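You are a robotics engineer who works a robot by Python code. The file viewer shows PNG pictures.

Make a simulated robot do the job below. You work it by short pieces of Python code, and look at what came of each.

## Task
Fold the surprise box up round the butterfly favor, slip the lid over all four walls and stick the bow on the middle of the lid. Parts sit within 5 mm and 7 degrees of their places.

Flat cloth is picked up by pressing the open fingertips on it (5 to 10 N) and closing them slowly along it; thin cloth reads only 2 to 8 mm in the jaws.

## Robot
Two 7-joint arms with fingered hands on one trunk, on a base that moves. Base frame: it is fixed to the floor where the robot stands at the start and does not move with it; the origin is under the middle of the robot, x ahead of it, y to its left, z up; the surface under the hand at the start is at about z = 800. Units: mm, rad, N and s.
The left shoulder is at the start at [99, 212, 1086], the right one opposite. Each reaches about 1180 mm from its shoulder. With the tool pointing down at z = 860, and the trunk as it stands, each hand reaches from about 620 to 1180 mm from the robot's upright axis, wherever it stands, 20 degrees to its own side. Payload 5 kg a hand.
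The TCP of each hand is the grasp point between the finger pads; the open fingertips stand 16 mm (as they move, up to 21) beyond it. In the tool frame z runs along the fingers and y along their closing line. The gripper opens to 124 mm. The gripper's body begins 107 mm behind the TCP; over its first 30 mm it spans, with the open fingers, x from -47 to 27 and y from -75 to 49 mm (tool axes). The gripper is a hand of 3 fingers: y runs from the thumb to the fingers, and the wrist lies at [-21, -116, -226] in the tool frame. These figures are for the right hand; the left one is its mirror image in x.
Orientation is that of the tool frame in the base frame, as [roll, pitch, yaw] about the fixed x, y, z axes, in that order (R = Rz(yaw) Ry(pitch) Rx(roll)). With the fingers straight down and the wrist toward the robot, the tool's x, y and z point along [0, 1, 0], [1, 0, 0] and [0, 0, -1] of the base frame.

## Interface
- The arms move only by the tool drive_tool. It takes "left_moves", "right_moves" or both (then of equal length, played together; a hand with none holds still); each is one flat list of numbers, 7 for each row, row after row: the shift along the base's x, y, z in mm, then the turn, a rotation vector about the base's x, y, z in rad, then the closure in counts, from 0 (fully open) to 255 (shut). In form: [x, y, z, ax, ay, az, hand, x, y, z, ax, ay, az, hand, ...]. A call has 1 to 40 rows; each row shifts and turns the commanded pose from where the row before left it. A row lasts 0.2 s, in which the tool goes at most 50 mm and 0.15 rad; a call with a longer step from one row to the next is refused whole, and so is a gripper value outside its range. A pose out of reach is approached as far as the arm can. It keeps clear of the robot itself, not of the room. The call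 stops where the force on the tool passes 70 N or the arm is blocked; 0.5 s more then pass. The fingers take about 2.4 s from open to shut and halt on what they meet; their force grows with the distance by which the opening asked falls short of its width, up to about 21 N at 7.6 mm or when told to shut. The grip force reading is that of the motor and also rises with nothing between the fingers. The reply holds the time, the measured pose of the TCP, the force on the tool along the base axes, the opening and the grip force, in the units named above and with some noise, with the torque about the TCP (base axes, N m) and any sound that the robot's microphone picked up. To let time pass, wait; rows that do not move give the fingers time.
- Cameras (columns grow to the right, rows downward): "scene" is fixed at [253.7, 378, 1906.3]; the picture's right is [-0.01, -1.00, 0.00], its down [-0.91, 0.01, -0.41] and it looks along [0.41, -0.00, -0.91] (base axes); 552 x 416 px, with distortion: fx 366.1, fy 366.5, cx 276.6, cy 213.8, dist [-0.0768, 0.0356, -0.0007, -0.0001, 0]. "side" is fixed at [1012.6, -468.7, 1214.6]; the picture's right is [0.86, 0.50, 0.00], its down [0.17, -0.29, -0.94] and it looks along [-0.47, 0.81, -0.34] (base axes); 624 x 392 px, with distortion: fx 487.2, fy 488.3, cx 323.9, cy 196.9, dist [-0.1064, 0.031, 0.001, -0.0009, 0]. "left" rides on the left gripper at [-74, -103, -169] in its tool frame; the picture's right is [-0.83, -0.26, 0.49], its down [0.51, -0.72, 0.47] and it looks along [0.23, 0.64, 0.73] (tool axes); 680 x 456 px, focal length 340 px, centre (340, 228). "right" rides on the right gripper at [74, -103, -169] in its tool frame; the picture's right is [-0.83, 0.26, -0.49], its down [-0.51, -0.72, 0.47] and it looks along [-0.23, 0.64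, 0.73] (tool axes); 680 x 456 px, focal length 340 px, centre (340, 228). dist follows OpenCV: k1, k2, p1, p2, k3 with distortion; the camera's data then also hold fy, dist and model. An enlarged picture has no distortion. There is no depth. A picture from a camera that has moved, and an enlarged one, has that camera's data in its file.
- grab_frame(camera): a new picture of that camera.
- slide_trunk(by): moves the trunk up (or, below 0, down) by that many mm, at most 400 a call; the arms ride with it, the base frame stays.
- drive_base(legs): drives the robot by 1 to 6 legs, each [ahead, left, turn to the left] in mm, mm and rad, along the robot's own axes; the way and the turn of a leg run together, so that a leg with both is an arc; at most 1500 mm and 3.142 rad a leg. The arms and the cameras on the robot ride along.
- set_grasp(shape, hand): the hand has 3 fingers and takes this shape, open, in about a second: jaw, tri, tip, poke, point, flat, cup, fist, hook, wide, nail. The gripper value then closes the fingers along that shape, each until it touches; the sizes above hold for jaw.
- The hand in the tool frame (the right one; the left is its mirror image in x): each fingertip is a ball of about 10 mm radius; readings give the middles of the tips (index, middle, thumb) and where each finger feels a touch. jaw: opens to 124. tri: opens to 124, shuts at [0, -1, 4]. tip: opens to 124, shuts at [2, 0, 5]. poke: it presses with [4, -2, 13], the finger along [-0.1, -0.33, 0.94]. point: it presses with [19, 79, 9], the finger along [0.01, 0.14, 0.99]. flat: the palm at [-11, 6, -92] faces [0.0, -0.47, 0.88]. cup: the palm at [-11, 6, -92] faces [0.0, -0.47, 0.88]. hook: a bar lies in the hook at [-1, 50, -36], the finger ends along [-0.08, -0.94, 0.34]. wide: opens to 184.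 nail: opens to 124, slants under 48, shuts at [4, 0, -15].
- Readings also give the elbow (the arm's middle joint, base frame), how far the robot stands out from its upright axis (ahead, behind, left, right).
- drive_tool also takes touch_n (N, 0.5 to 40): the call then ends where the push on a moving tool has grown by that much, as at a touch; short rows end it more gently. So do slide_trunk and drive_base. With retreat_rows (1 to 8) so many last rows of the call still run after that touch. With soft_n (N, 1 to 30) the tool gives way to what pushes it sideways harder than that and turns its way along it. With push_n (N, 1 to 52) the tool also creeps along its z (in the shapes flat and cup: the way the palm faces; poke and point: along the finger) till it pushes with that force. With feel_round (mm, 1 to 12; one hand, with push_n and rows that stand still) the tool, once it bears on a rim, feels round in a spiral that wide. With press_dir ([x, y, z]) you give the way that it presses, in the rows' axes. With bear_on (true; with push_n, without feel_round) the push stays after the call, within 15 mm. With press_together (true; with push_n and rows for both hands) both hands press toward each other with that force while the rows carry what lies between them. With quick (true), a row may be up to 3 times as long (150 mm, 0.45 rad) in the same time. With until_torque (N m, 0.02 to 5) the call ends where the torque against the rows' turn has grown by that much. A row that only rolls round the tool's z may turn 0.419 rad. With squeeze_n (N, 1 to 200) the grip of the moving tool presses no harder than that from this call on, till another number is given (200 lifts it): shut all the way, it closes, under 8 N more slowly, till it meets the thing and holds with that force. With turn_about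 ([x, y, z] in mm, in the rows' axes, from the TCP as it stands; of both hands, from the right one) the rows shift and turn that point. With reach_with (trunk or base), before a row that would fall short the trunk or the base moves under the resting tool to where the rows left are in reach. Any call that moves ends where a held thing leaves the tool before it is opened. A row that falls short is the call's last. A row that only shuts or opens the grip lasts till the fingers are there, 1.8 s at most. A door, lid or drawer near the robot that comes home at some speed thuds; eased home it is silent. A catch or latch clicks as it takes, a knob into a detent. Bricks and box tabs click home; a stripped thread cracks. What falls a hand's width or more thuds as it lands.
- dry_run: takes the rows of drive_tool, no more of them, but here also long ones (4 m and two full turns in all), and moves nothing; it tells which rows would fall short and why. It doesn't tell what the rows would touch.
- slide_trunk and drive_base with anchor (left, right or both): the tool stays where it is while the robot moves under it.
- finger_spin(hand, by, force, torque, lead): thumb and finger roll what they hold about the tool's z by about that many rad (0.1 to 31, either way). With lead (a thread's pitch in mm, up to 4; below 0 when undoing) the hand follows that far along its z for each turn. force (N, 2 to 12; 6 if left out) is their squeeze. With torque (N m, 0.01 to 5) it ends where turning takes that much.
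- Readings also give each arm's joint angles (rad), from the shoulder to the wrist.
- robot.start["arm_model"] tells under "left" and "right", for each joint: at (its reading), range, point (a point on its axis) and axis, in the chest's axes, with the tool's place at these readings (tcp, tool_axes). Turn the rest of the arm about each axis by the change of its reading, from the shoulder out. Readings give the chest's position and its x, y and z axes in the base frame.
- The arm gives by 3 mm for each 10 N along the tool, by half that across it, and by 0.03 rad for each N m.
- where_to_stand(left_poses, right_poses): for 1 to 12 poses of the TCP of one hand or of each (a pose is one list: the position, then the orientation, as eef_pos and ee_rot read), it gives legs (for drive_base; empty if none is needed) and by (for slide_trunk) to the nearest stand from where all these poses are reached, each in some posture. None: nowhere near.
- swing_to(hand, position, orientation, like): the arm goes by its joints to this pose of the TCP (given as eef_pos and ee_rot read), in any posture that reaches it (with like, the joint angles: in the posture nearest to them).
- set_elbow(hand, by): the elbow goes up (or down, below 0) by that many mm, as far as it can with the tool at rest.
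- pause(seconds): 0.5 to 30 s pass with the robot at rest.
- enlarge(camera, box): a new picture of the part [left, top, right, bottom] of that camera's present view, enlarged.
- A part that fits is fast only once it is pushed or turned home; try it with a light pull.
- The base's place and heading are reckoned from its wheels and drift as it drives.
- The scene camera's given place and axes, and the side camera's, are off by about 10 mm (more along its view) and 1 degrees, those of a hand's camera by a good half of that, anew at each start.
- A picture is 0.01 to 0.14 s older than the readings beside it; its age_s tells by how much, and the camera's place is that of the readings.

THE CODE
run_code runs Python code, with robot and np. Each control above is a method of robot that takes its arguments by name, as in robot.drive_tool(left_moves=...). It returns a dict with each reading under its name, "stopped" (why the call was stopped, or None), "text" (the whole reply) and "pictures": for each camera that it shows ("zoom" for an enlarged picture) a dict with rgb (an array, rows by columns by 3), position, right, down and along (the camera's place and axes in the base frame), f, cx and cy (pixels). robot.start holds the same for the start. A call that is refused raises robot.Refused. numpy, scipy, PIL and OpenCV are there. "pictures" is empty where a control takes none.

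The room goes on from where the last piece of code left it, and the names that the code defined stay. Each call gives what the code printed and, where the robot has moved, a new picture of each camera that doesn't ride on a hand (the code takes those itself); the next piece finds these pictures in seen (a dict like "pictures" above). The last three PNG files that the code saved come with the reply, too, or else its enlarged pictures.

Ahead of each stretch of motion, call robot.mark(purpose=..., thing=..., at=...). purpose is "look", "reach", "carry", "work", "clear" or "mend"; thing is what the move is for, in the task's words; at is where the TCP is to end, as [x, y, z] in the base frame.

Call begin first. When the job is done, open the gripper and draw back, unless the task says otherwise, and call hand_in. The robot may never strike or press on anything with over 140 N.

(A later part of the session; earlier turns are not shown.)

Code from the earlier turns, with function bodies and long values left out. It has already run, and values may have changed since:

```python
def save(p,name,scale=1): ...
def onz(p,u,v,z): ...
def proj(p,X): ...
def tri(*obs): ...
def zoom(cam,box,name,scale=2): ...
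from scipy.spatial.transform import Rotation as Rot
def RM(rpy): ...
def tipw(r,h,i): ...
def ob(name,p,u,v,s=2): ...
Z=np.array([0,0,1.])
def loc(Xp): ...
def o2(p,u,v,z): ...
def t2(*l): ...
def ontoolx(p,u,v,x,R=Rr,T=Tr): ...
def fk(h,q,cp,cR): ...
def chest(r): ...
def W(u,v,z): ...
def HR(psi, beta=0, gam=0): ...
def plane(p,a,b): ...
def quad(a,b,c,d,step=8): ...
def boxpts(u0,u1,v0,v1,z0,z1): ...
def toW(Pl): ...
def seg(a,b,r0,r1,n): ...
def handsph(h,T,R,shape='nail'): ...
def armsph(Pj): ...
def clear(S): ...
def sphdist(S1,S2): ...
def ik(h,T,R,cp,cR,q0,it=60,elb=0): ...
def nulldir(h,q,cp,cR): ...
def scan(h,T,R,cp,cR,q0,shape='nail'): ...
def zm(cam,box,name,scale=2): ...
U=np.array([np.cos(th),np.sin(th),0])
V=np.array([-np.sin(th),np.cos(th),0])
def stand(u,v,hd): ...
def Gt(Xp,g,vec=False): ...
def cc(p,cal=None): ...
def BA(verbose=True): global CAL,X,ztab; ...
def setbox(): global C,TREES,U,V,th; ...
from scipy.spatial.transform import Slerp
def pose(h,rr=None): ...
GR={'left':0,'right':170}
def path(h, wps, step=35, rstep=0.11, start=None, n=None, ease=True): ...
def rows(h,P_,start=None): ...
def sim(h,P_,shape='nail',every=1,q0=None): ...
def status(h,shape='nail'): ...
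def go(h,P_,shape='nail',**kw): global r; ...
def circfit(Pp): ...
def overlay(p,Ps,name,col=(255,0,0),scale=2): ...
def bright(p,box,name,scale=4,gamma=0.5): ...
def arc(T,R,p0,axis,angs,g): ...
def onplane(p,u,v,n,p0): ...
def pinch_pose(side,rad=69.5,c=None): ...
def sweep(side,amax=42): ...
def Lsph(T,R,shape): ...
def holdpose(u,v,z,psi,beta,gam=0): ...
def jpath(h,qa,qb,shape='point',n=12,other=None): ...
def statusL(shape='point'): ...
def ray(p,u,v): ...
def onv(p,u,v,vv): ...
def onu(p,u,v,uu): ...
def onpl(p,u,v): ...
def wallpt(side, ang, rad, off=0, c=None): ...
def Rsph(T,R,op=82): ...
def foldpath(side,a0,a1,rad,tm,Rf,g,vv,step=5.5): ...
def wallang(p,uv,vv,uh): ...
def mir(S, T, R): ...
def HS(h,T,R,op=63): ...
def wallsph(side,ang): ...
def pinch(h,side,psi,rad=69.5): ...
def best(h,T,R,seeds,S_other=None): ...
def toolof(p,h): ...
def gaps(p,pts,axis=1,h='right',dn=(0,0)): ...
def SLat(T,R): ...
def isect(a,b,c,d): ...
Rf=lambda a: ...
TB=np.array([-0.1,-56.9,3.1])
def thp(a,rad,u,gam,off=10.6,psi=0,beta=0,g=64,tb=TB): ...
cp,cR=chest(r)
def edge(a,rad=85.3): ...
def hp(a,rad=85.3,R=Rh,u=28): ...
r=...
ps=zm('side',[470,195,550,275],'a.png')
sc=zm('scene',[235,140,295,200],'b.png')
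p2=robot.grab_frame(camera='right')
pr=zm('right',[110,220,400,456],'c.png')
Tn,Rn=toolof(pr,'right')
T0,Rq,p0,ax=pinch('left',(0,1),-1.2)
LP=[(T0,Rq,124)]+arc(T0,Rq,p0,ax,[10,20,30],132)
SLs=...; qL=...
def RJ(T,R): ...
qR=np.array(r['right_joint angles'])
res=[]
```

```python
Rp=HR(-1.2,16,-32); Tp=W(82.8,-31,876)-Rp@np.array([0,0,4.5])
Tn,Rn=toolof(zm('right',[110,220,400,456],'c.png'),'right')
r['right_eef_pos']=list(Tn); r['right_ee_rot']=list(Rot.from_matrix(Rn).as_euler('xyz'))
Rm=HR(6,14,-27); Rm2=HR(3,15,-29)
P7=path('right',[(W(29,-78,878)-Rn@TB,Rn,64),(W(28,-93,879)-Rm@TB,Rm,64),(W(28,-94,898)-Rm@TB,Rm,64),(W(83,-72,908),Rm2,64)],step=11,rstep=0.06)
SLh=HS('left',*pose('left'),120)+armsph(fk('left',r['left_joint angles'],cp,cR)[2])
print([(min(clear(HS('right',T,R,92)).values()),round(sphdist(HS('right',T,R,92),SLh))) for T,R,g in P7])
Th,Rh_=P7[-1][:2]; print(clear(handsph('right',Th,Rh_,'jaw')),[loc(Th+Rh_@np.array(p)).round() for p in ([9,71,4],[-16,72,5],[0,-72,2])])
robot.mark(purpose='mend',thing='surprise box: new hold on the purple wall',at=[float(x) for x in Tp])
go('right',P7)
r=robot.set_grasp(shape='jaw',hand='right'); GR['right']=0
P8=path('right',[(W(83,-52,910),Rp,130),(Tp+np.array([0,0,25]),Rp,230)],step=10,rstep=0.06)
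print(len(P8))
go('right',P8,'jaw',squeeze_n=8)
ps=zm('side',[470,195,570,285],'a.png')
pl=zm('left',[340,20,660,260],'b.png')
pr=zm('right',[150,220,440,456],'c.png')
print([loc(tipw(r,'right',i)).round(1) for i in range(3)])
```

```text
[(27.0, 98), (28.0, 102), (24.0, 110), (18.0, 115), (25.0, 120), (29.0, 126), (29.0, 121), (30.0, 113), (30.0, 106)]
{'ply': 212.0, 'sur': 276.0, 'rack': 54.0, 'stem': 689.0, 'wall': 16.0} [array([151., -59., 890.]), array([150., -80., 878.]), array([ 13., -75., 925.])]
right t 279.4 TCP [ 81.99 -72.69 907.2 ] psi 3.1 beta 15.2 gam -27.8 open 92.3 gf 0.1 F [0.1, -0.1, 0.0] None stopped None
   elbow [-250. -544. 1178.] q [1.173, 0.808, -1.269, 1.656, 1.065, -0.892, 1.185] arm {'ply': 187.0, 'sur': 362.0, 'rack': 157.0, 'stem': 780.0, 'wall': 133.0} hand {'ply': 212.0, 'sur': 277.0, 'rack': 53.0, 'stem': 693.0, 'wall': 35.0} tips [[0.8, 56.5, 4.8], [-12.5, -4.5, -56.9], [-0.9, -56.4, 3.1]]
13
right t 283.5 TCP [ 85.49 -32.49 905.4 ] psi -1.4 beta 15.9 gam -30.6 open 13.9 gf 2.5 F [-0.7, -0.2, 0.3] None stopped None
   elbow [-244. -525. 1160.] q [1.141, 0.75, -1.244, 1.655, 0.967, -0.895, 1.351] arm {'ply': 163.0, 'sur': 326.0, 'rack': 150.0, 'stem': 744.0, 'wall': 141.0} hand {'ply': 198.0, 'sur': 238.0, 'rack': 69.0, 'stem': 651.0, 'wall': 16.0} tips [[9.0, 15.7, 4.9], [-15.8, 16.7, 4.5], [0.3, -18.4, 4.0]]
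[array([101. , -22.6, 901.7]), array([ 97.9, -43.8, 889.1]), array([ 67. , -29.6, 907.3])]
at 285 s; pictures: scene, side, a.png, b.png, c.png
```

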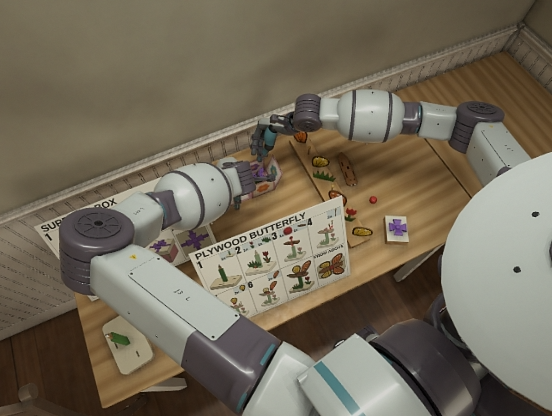

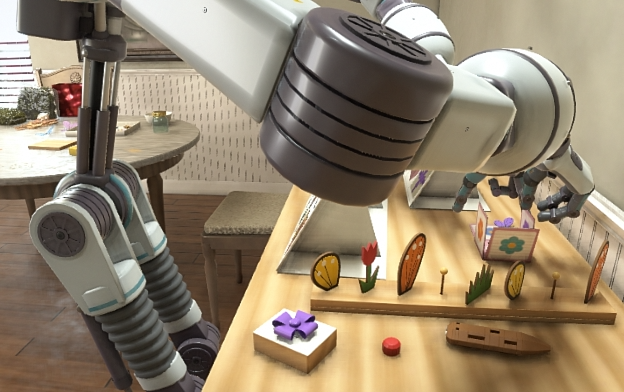

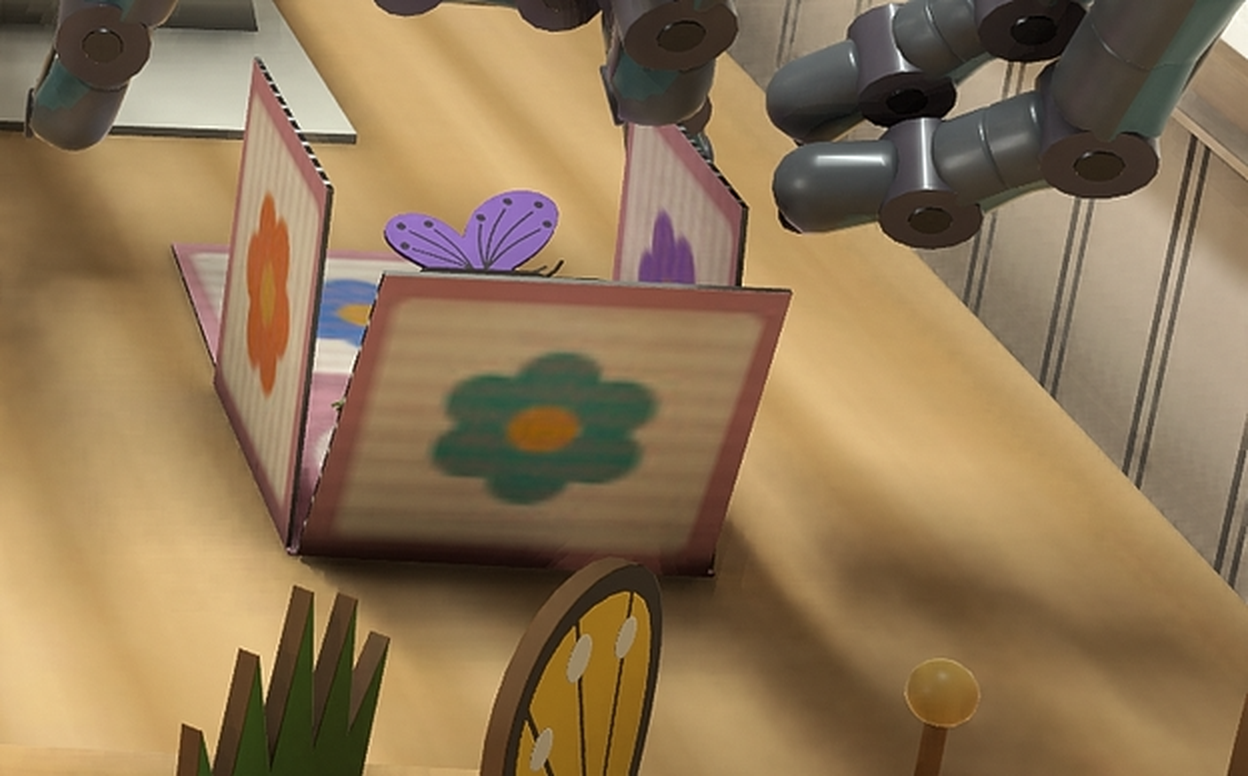

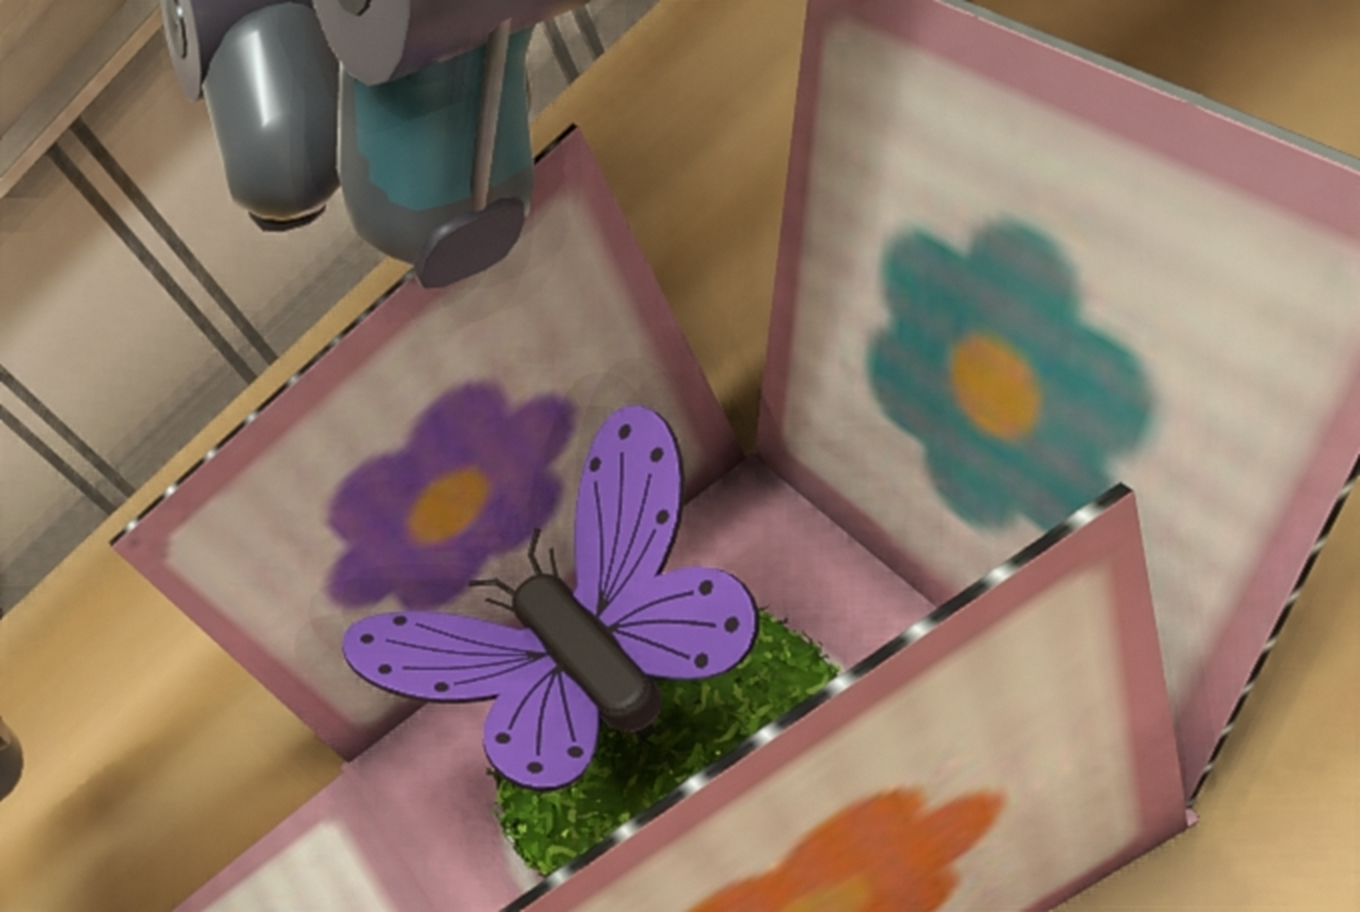

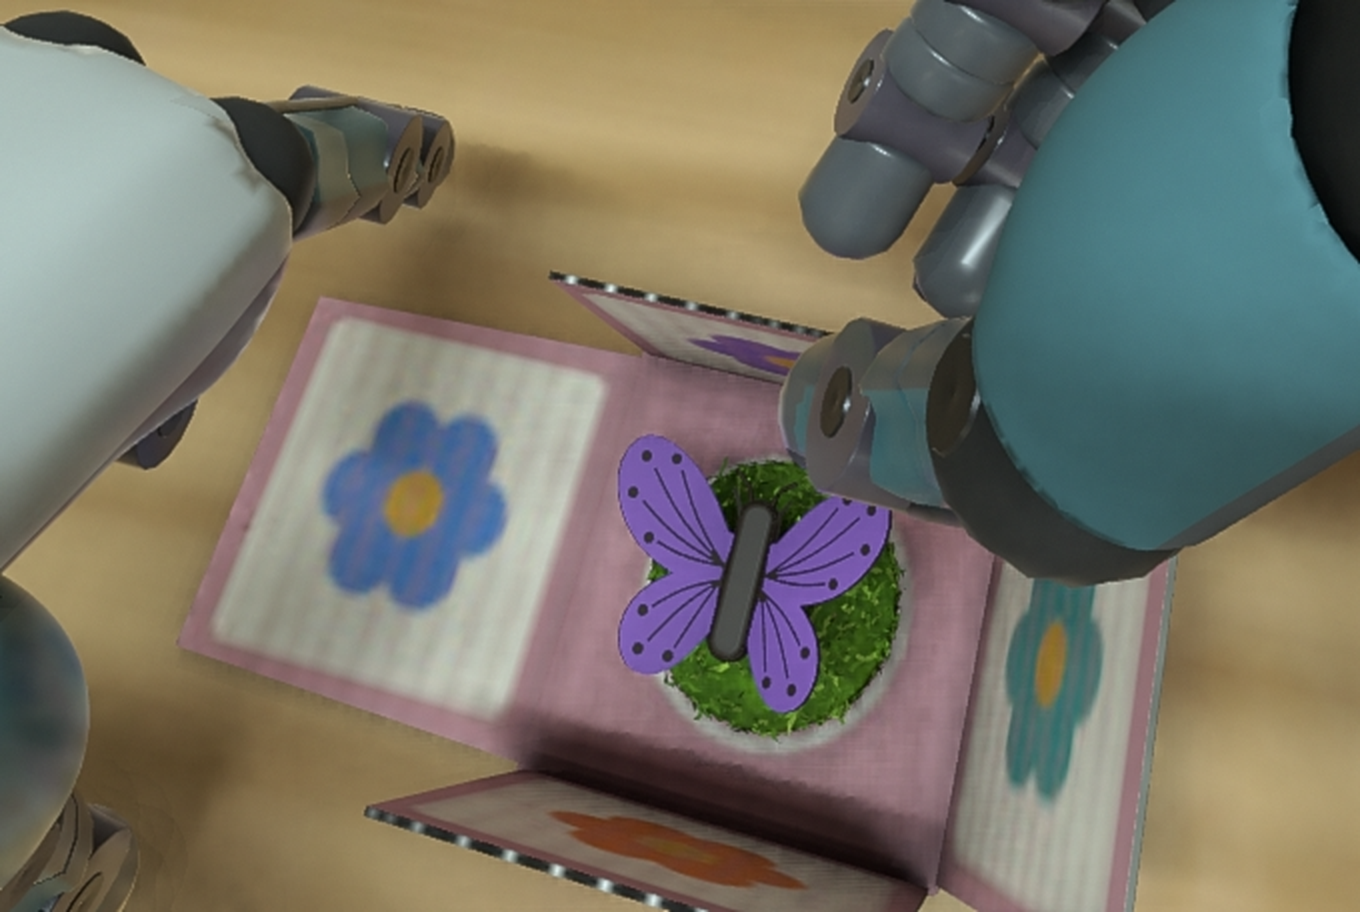

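```python
T,R=pose('right'); Tp2=W(84.6,-31.5,880)
P9=path('right',[(Tp2,Rp,230)],step=6)
robot.mark(purpose='reach',thing='purple wall, to hold the box',at=[float(x) for x in Tp2])
go('right',P9+[(Tp2,Rp,255)]*2,'jaw',touch_n=3,squeeze_n=7)
ps=zm('side',[470,195,570,285],'a.png')
pl=zm('left',[280,20,660,420],'b.png')
pr=zm('right',[150,220,440,456],'c.png')
print([loc(tipw(r,'right',i)).round(1) for i in range(3)])
```

```text
right t 288.2 TCP [ 83.02 -31.38 878.6 ] psi -1.4 beta 15.9 gam -30.6 open 0.0 gf 6.8 F [-0.4, -0.6, -0.4] [-0.07, -0.23, 0.2] stopped None
   elbow [-247. -522. 1150.] q [1.124, 0.738, -1.265, 1.628, 0.948, -0.857, 1.353] arm {'ply': 156.0, 'sur': 323.0, 'rack': 130.0, 'stem': 738.0, 'wall': 143.0} hand {'ply': 193.0, 'sur': 238.0, 'rack': 55.0, 'stem': 649.0, 'wall': 18.0} tips [[8.4, 10.2, 4.7], [-15.5, 7.9, 5.1], [-0.1, -8.9, 3.4]]
   ['right_touch: [[9.6, 1.6, 6.3], [-15.3, -0.1, 5.9], [0.0, -1.6, 2.1]]']
[array([ 93.2, -22. , 876.2]), array([ 86.9, -41.9, 864.4]), array([ 73.7, -29.4, 878.2])]
at 290 s; pictures: scene, side, a.png, b.png, c.png
```

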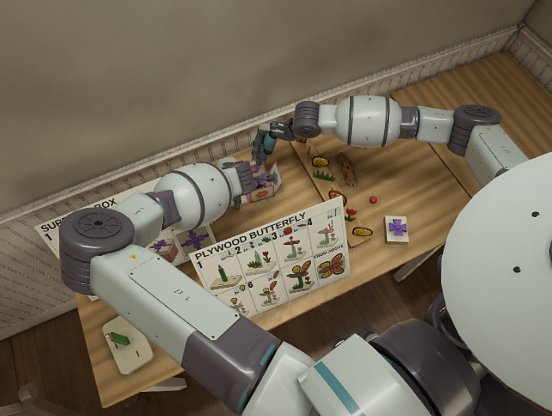

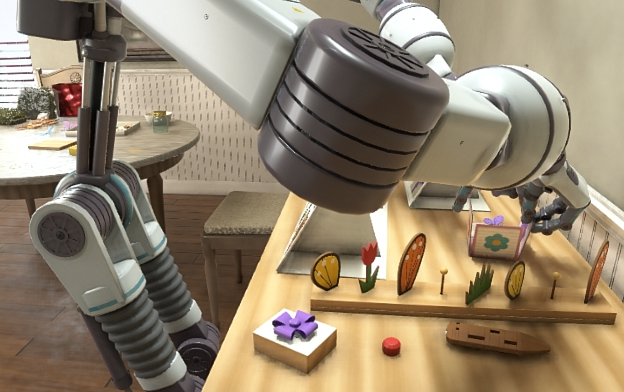

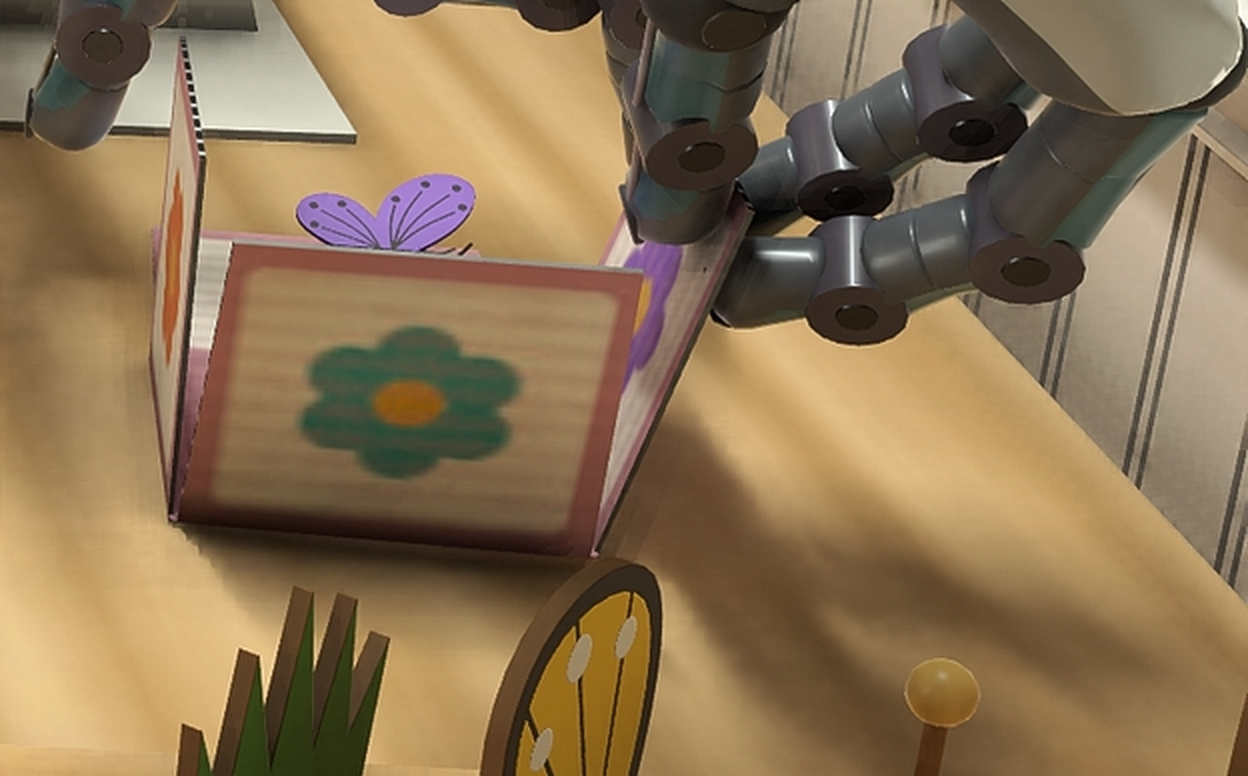

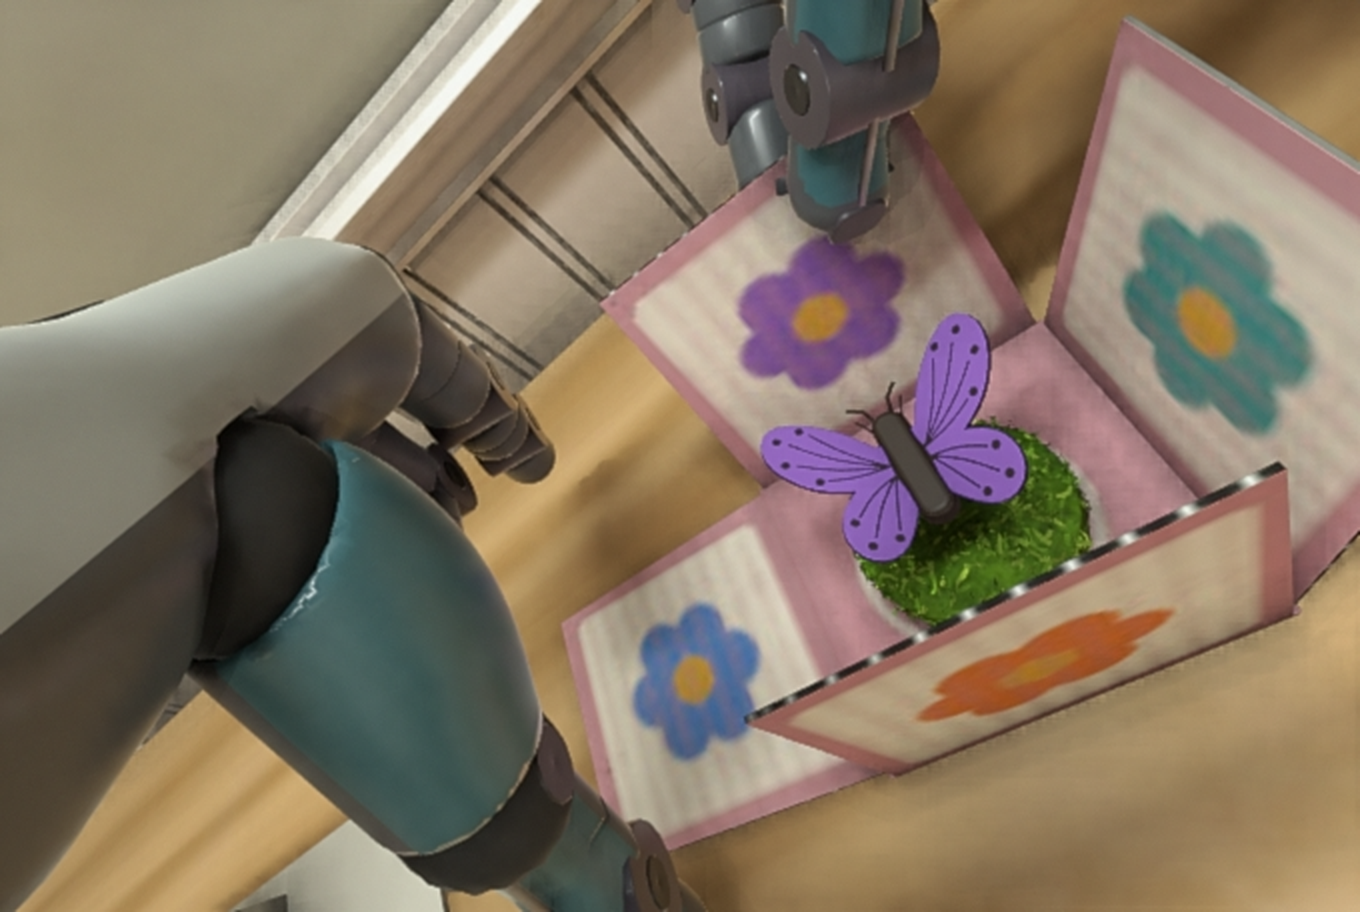

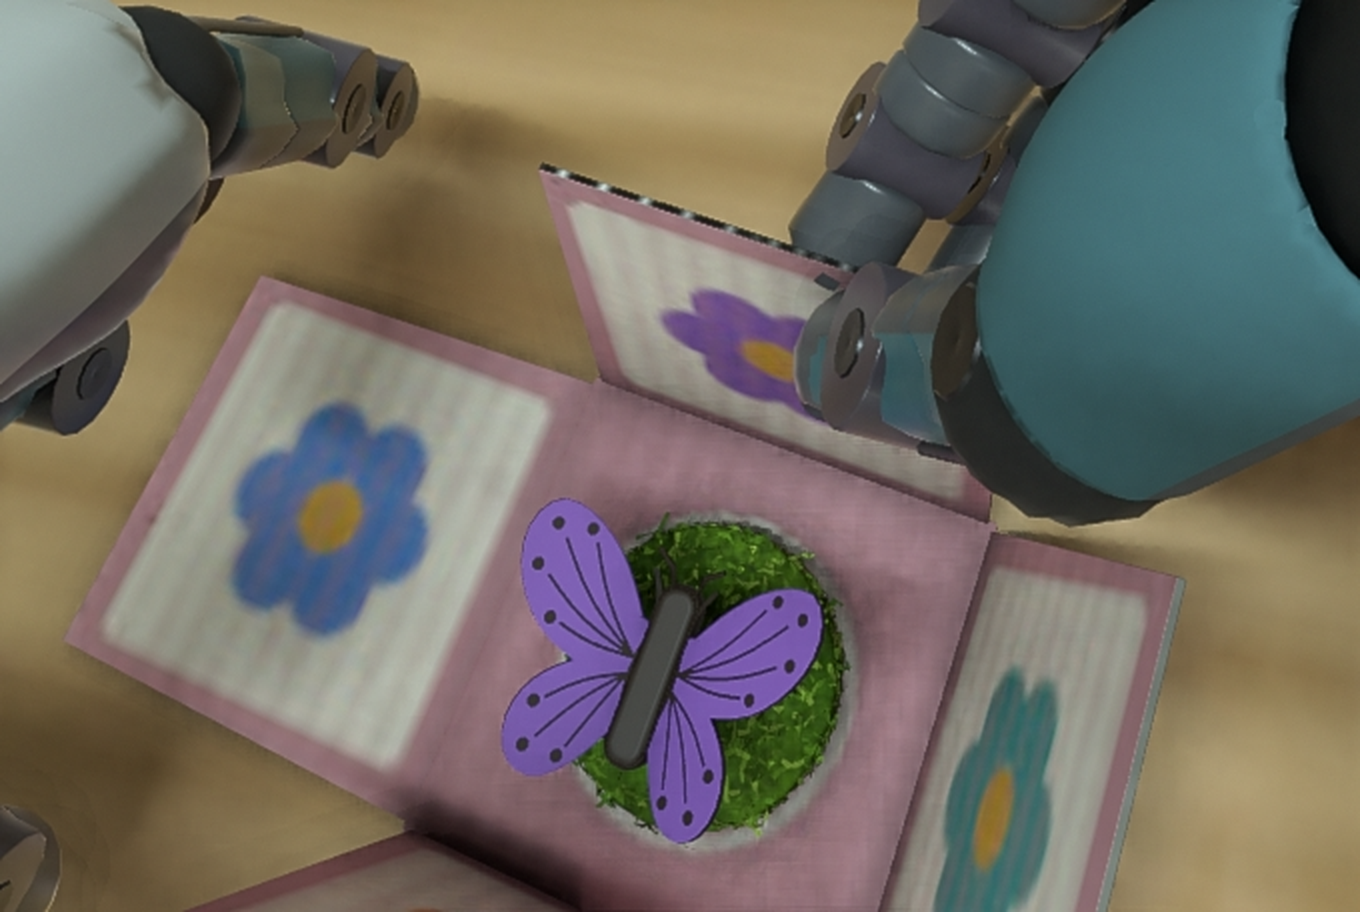

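```python
from scipy.optimize import least_squares
SIDES={'p':(1,0),'o':(-1,0),'b':(0,1),'t':(0,-1)}
def boxpt(x,name):
    # x: u,v,z,yaw,rollU,pitchV,p,o,b,t ; name 'pt' wall p top corner on the t side; 'Bpt' base corner
    Rb=Rot.from_euler('zxy',[x[3],x[4],x[5]],degrees=True).as_matrix()
    if name[0]=='B': s=np.array(SIDES[name[1]])+np.array(SIDES[name[2]]); p=np.array([*(s*44.7),0.6])
    else:
        a=np.radians(x[6+'pobt'.index(name[0])]); s=np.array(SIDES[name[0]],float); t=np.array(SIDES[name[1]],float)
        p=np.array([*(s*(44.7+85.5*np.cos(a))+t*40.75),0.6+85.5*np.sin(a)])
    q=Rb@p+np.array([x[0],x[1],x[2]]); return W(*q)
def boxfit(obs,x0,flat=False):
    cams=[(cc(p),d) for p,d in obs]
    def f(x):
        e=[]
        for c,d in cams:
            for n,uv in d.items():
                X=boxpt(x,n); e+=list((proj(c,X)-np.array(uv)/2)*((X-c['position'])@c['along'])/c['f'])
        e+=list((x-x0)*np.array([.01,.01,5 if flat else .01,.01,5 if flat else .01,5 if flat else .01,.01,.01,.01,.01])); return np.array(e)
    s=least_squares(f,x0); print('fit u %.1f v %.1f z %.1f yaw %.1f roll %.1f pitch %.1f | purple %.1f orange %.1f blue %.1f teal %.1f'%tuple(s.x),'rms %.2f'%np.sqrt(np.mean(s.fun**2))); return s.x
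x0=np.array([20,-5,800,-8,0,0,76,90,0,72.])
xb=boxfit([(ps,{'Bot':(173,519),'Bpt':(595,555),'to':(232,244),'tp':(642,271),'ob':(182,38),'ot':(203,156),'pt':(748,207),'bo':(152,231)}),(pr,{'pb':(543,166),'Bpb':(596,381),'Bpt':(995,528),'tp':(1181,578),'bp':(262,277),'bo':(67,638),'Bob':(405,828)})],x0)
a,b,c,d=[boxpt(xb,n) for n in ('Bpt','Bpb','pt','pb')]
ev=(b-a)/np.linalg.norm(b-a); ez=(c+d-a-b); ez/=np.linalg.norm(ez); en=np.cross(ev,ez)
T,R=pose('right'); print('normal in tool',R.T@en,'ev',R.T@ev,'ez',R.T@ez,'TCP in wall frame',(T-(a+b)/2)@np.array([en,ev,ez]).T,[loc(k).round(1) for k in (a,b,c,d)])
```

```text
fit u 20.6 v -0.3 z 800.6 yaw -7.9 roll -0.2 pitch -1.0 | purple 74.6 orange 89.7 blue -0.1 teal 69.4 rms 0.39
normal in tool [-0.08  0.99 -0.08] ev [0.86 0.11 0.5 ] ez [ 0.51 -0.03 -0.86] TCP in wall frame [  1.75 -22.27  79.5 ] [array([ 58.7, -50.7, 802. ]), array([ 70.9,  37.9, 802. ]), array([ 80.3, -49.7, 884.9]), array([ 91.4,  31.1, 884.8])]
at 290 s; pictures: none, as the robot has not moved
```

```python
Fw=np.array([en,ev,ez]).T; o_=(a+b)/2
Rrel=Fw.T@R; Trel=Fw.T@(T-o_)
def wallframe(c,ang):
    t=np.radians(ang-90); ez_=Z*np.cos(t)-U*np.sin(t); en_=U*np.cos(t)+Z*np.sin(t)
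    return W(c[0]+44.7,c[1],800.6),np.array([en_,V,ez_]).T
bc=np.array([38.,-2.]); o2_,F2=wallframe(bc,91)
R2=F2@Rrel; T2=o2_+F2@Trel
P10=[]
sl=Slerp([0,1],Rot.from_matrix([R,R2]))
for t in np.linspace(0,1,8)[1:]:
    s=0.5*t+0.5*(3*t*t-2*t**3); Ri=sl(s).as_matrix(); Ti=T+(T2-T)*s
    hz=(Ti-Ri@Rrel.T@Trel)[2]; Ti=Ti+Z*((802+(800.6-802)*s)-hz)
    P10.append((Ti,Ri,255))
print([loc(p[0]).round(1) for p in P10])
robot.mark(purpose='mend',thing='surprise box, back into place by the purple wall',at=[float(x) for x in T2])
go('right',P10,'jaw')
ps=zm('side',[470,195,570,285],'a.png')
pr=zm('right',[110,190,420,456],'c.png')
```

```text
[array([ 83. , -30.7, 878.9]), array([ 83. , -29.7, 879.4]), array([ 83. , -28.5, 879.8]), array([ 83. , -27.2, 880.1]), array([ 83.1, -26. , 880.2]), array([ 83.1, -25. , 880.2]), array([ 83.1, -24.3, 880.1])]
right t 292.1 TCP [ 83.   -24.36 882.  ] psi 6.4 beta 0.6 gam -30.2 open 0.0 gf 7.6 F [-0.4, -0.6, -0.5] None stopped None
   elbow [-261. -530. 1138.] q [1.07, 0.763, -1.26, 1.696, 0.693, -0.71, 1.311] arm {'ply': 134.0, 'sur': 326.0, 'rack': 104.0, 'stem': 727.0, 'wall': 175.0} hand {'ply': 159.0, 'sur': 240.0, 'rack': 68.0, 'stem': 648.0, 'wall': 22.0} tips [[7.3, 8.9, 4.7], [-15.5, 7.9, 5.1], [-0.1, -8.9, 3.4]]
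   ['right_touch: [[8.9, 1.8, 4.9], [-15.2, -0.2, 4.6], [-0.1, -0.5, 3.2]]']
at 293 s; pictures: scene, side, a.png, c.png
```

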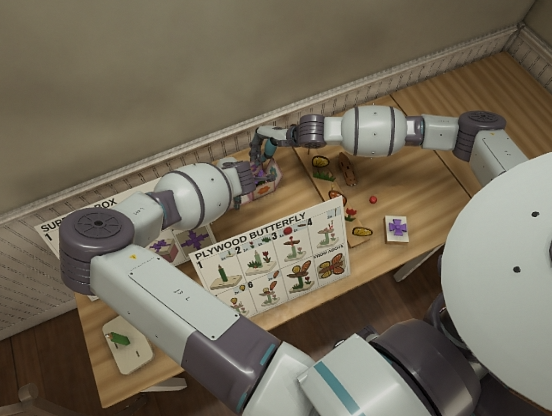

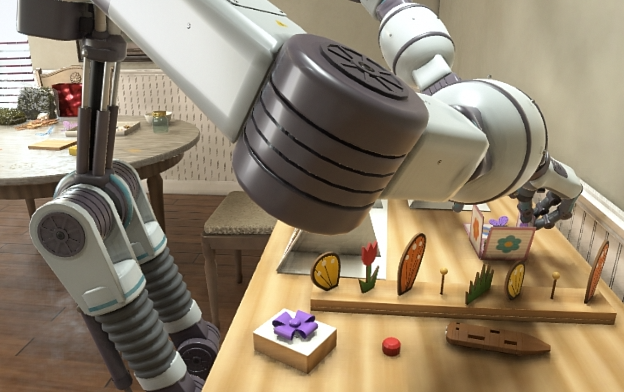

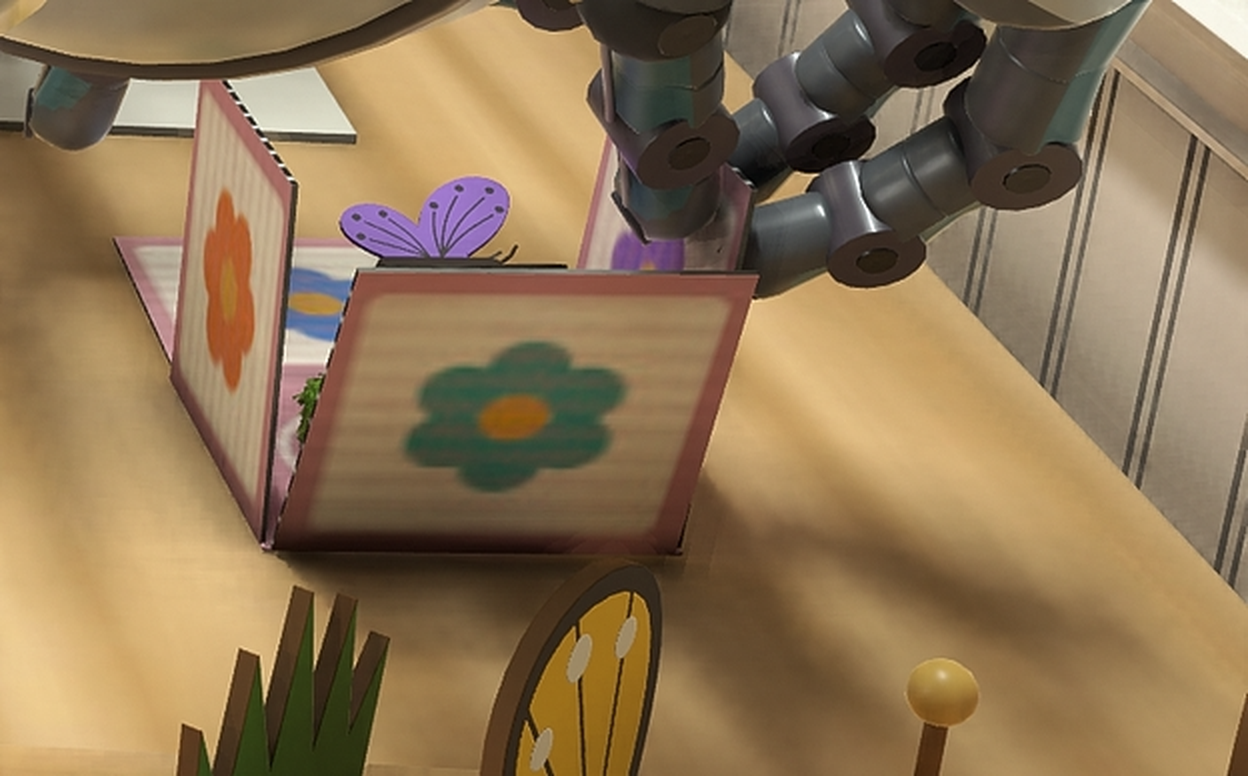

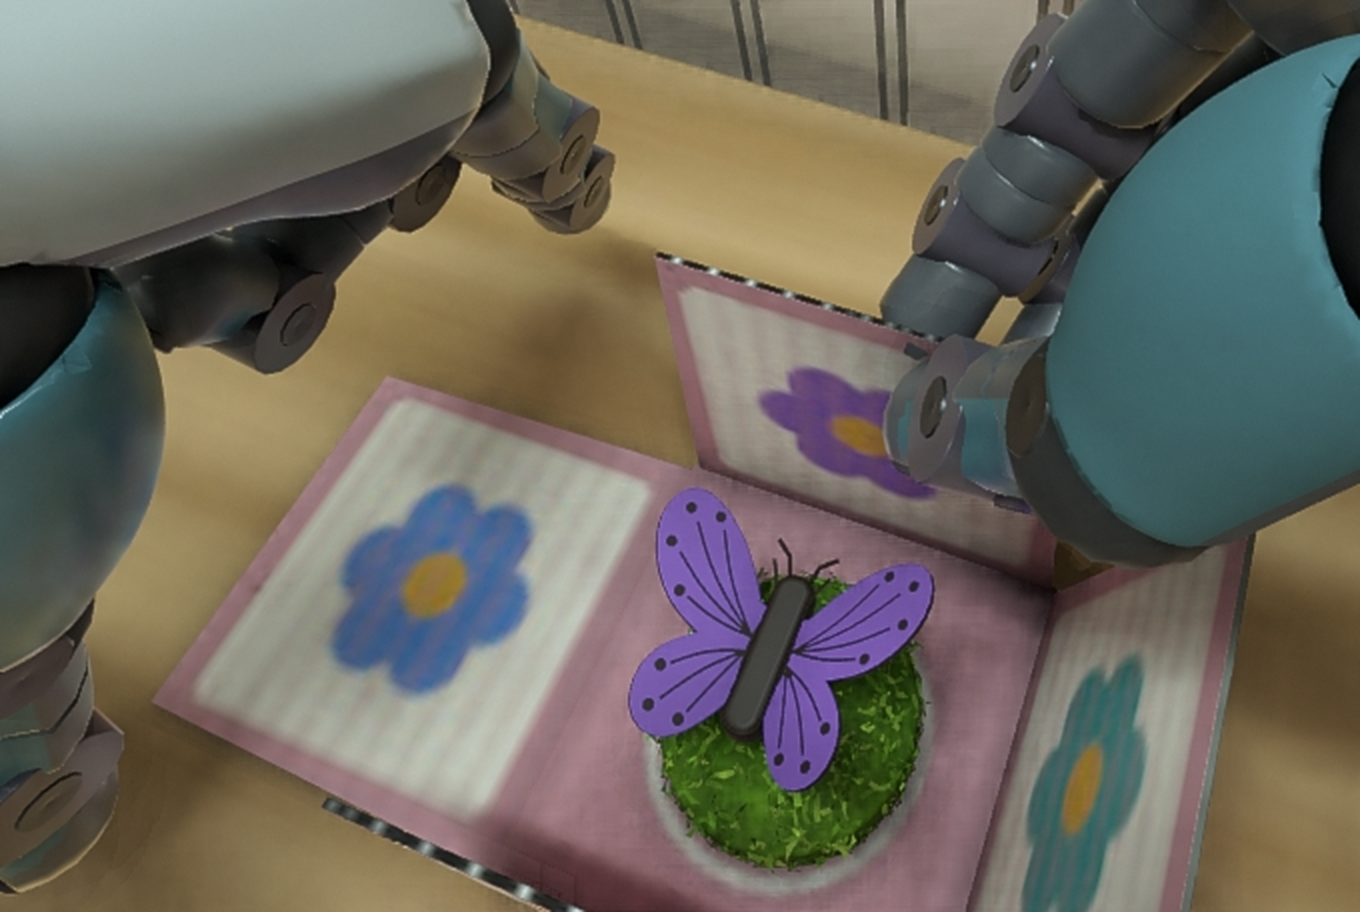

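```python
xb=boxfit([(ps,{'Bot':(265,547),'Bpt':(681,551),'to':(358,269),'tp':(758,273),'ot':(296,182),'pt':(752,184),'bo':(113,238),'Bob':(172,378)}),(pr,{'pb':(657,256),'Bpb':(698,467),'Bpt':(1056,590),'bp':(386,377),'bo':(153,701),'ob':(325,804)})],np.array([38,-2,800,0,0,0,90,90,0,70.]))
a,b,c,d=[boxpt(xb,n) for n in ('Bpt','Bpb','pt','pb')]
ev=(b-a)/np.linalg.norm(b-a); ez=(c+d-a-b); ez/=np.linalg.norm(ez); en=np.cross(ev,ez)
T,R=pose('right'); print('normal in tool',R.T@en,'TCP in wall frame',(T-(a+b)/2)@np.array([en,ev,ez]).T,[loc(k).round(1) for k in (a,b,c,d)])
Fw=np.array([en,ev,ez]).T; Rrel=Fw.T@R; Trel=Fw.T@(T-(a+b)/2)
def leftarc(bc_,yaw,angs=(10,20,29)):
    global bc
    old=bc; bc=np.array(bc_); T0,Rq,p0,ax=pinch('left',(0,1),yaw); bc=old
    qL=np.array(r['left_joint angles']); SS=[]
    for T_,R_,g in [(T0,Rq,124)]+arc(T0,Rq,p0,ax,angs,132):
        qL,ok=ik('left',T_,R_,cp,cR,qL); SS+=HS('left',T_,R_,75)+armsph(fk('left',qL,cp,cR)[2])
    return SS
SLs=leftarc(xb[:2],0)
o2_,F2=wallframe(xb[:2],90.5); thumb=Trel+Rrel@np.array([0,-1,4])
for dg in (0,10,14,18,22):
  for dv in (0,-4):
    Q=Rot.from_rotvec([np.radians(dg),0,0]).as_matrix(); R2=F2@Q@Rrel; T2=o2_+F2@(thumb+np.array([0,dv,-2.5]))-R2@np.array([0,-1,4])
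    q,ok=ik('right',T2,R2,cp,cR,r['right_joint angles']); S=RJ(T2,R2)+armsph(fk('right',q,cp,cR)[2]); cl=clear(S); y=R2[:,1]
    print(dg,dv,loc(T2).round(1),'gam %.1f'%np.degrees(np.arcsin(-R2[2,0])),round(sphdist(S,SLs)),cl['rack'],q.round(2),[loc(T2+R2@np.array(k)).round() for k in ([8,9,5],[-15.5,8,5],[0,-9,3.4])])
```

```text
fit u 30.8 v -4.7 z 800.7 yaw 2.0 roll -0.3 pitch -0.9 | purple 85.7 orange 89.5 blue 1.4 teal 68.8 rms 0.43
normal in tool [-0.09  1.    0.  ] TCP in wall frame [  2.   -21.95  80.21] [array([ 77. , -47.8, 802.2]), array([ 73.9,  41.6, 801.7]), array([ 82. , -43.2, 887.5]), array([ 79.1,  38.3, 887. ])]
0 0 [ 76.8 -26.7 878.3] gam -30.2 -15 66.0 [ 1.01  0.77 -1.22  1.74  0.52 -0.71  1.42] [array([ 85., -17., 879.]), array([ 86., -37., 867.]), array([ 68., -26., 875.])]
0 -4 [ 76.8 -30.7 878.3] gam -30.2 -12 63.0 [ 1.01  0.78 -1.22  1.74  0.52 -0.71  1.41] [array([ 85., -21., 879.]), array([ 86., -41., 867.]), array([ 68., -30., 875.])]
10 0 [ 76.8 -27.2 877.9] gam -40.1 6 43.0 [ 0.93  0.79 -1.17  1.71  0.54 -0.52  1.44] [array([ 85., -17., 880.]), array([ 86., -35., 865.]), array([ 68., -26., 875.])]
10 -4 [ 76.8 -31.2 877.9] gam -40.1 9 41.0 [ 0.93  0.8  -1.17  1.71  0.55 -0.51  1.44] [array([ 85., -21., 880.]), array([ 86., -39., 865.]), array([ 68., -30., 875.])]
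14 0 [ 76.8 -27.5 877.7] gam -44.1 15 35.0 [ 0.91  0.8  -1.15  1.7   0.56 -0.44  1.45] [array([ 85., -18., 880.]), array([ 86., -34., 864.]), array([ 68., -26., 875.])]
14 -4 [ 76.8 -31.5 877.7] gam -44.1 18 32.0 [ 0.91  0.8  -1.15  1.7   0.57 -0.43  1.45] [array([ 85., -22., 880.]), array([ 86., -38., 864.]), array([ 68., -30., 875.])]
18 0 [ 76.8 -27.6 877.5] gam -48.0 25 26.0 [ 0.88  0.8  -1.13  1.68  0.58 -0.36  1.45] [array([ 85., -18., 881.]), array([ 86., -34., 863.]), array([ 68., -26., 875.])]
18 -4 [ 76.8 -31.6 877.5] gam -48.0 28 23.0 [ 0.88  0.8  -1.13  1.68  0.59 -0.35  1.44] [array([ 85., -22., 881.]), array([ 86., -38., 863.]), array([ 68., -30., 875.])]
22 0 [ 76.8 -27.8 877.3] gam -52.0 35 18.0 [ 0.85  0.8  -1.12  1.65  0.61 -0.28  1.45] [array([ 85., -19., 881.]), array([ 86., -33., 863.]), array([ 68., -26., 875.])]
22 -4 [ 76.8 -31.8 877.3] gam -52.0 39 15.0 [ 0.86  0.8  -1.12  1.65  0.62 -0.27  1.44] [array([ 85., -23., 881.]), array([ 86., -37., 863.]), array([ 68., -30., 875.])]
at 293 s; pictures: none, as the robot has not moved
```

```python
bc=np.array([37.5,-3.]); o2_,F2=wallframe(bc,90)
R2=F2@Rrel; T2=o2_+F2@Trel
Pa=path('right',[(T2,R2,255)],n=4)
nn=np.array([-0.085,0.995,-0.04]); nn/=np.linalg.norm(nn)
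Rn_=Rot.align_vectors([[1,0,0]],[Rrel@nn])[0].as_matrix()@Rrel
thumb=Trel+Rrel@np.array([0,-1,4]); Q=Rot.from_rotvec([np.radians(17.5),0,0]).as_matrix()
R3=F2@Q@Rn_; T3=o2_+F2@(thumb+np.array([0,-2,-1.0]))-R3@np.array([0,-1,4])
Pb=[(T2,R2,238)]+path('right',[(T3,R3,238)],start=(T2,R2),n=5); Pb=[(a_,b_,238) for a_,b_,_ in Pb]
print(loc(T2),loc(T3),[loc(T3+R3@np.array(k)).round() for k in ([8,9,5],[-15.5,8,5],[0,-9,3.4])])
robot.mark(purpose='mend',thing='surprise box: hold on the purple wall',at=[float(x) for x in T3])
go('right',Pa+Pb,'jaw')
ps=zm('side',[470,195,570,285],'a.png')
pr=zm('right',[110,190,420,456],'c.png')
print([loc(tipw(r,'right',i)).round(1) for i in range(3)])
```

```text
[ 84.2  -24.95 880.81] [ 84.38 -27.88 879.02] [array([ 92., -18., 882.]), array([ 93., -34., 864.]), array([ 75., -26., 876.])]
right t 296.1 TCP [ 84.98 -27.77 878.6 ] psi 5.3 beta -2.0 gam -48.1 open 7.4 gf 0.0 F [0.0, 0.0, 0.0] None stopped None
   elbow [-289. -555. 1126.] q [0.979, 0.81, -1.243, 1.637, 0.757, -0.33, 1.36] arm {'ply': 160.0, 'sur': 377.0, 'rack': 71.0, 'stem': 770.0, 'wall': 179.0} hand {'ply': 176.0, 'sur': 251.0, 'rack': 22.0, 'stem': 655.0, 'wall': 21.0} tips [[8.2, 13.4, 5.2], [-16.0, 13.3, 5.0], [-0.2, -15.2, 4.1]]
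[array([ 97.4, -17.2, 881.7]), array([ 99.4, -33.4, 863.8]), array([ 69.7, -26.2, 875.2])]
at 297 s; pictures: scene, side, a.png, c.png
```

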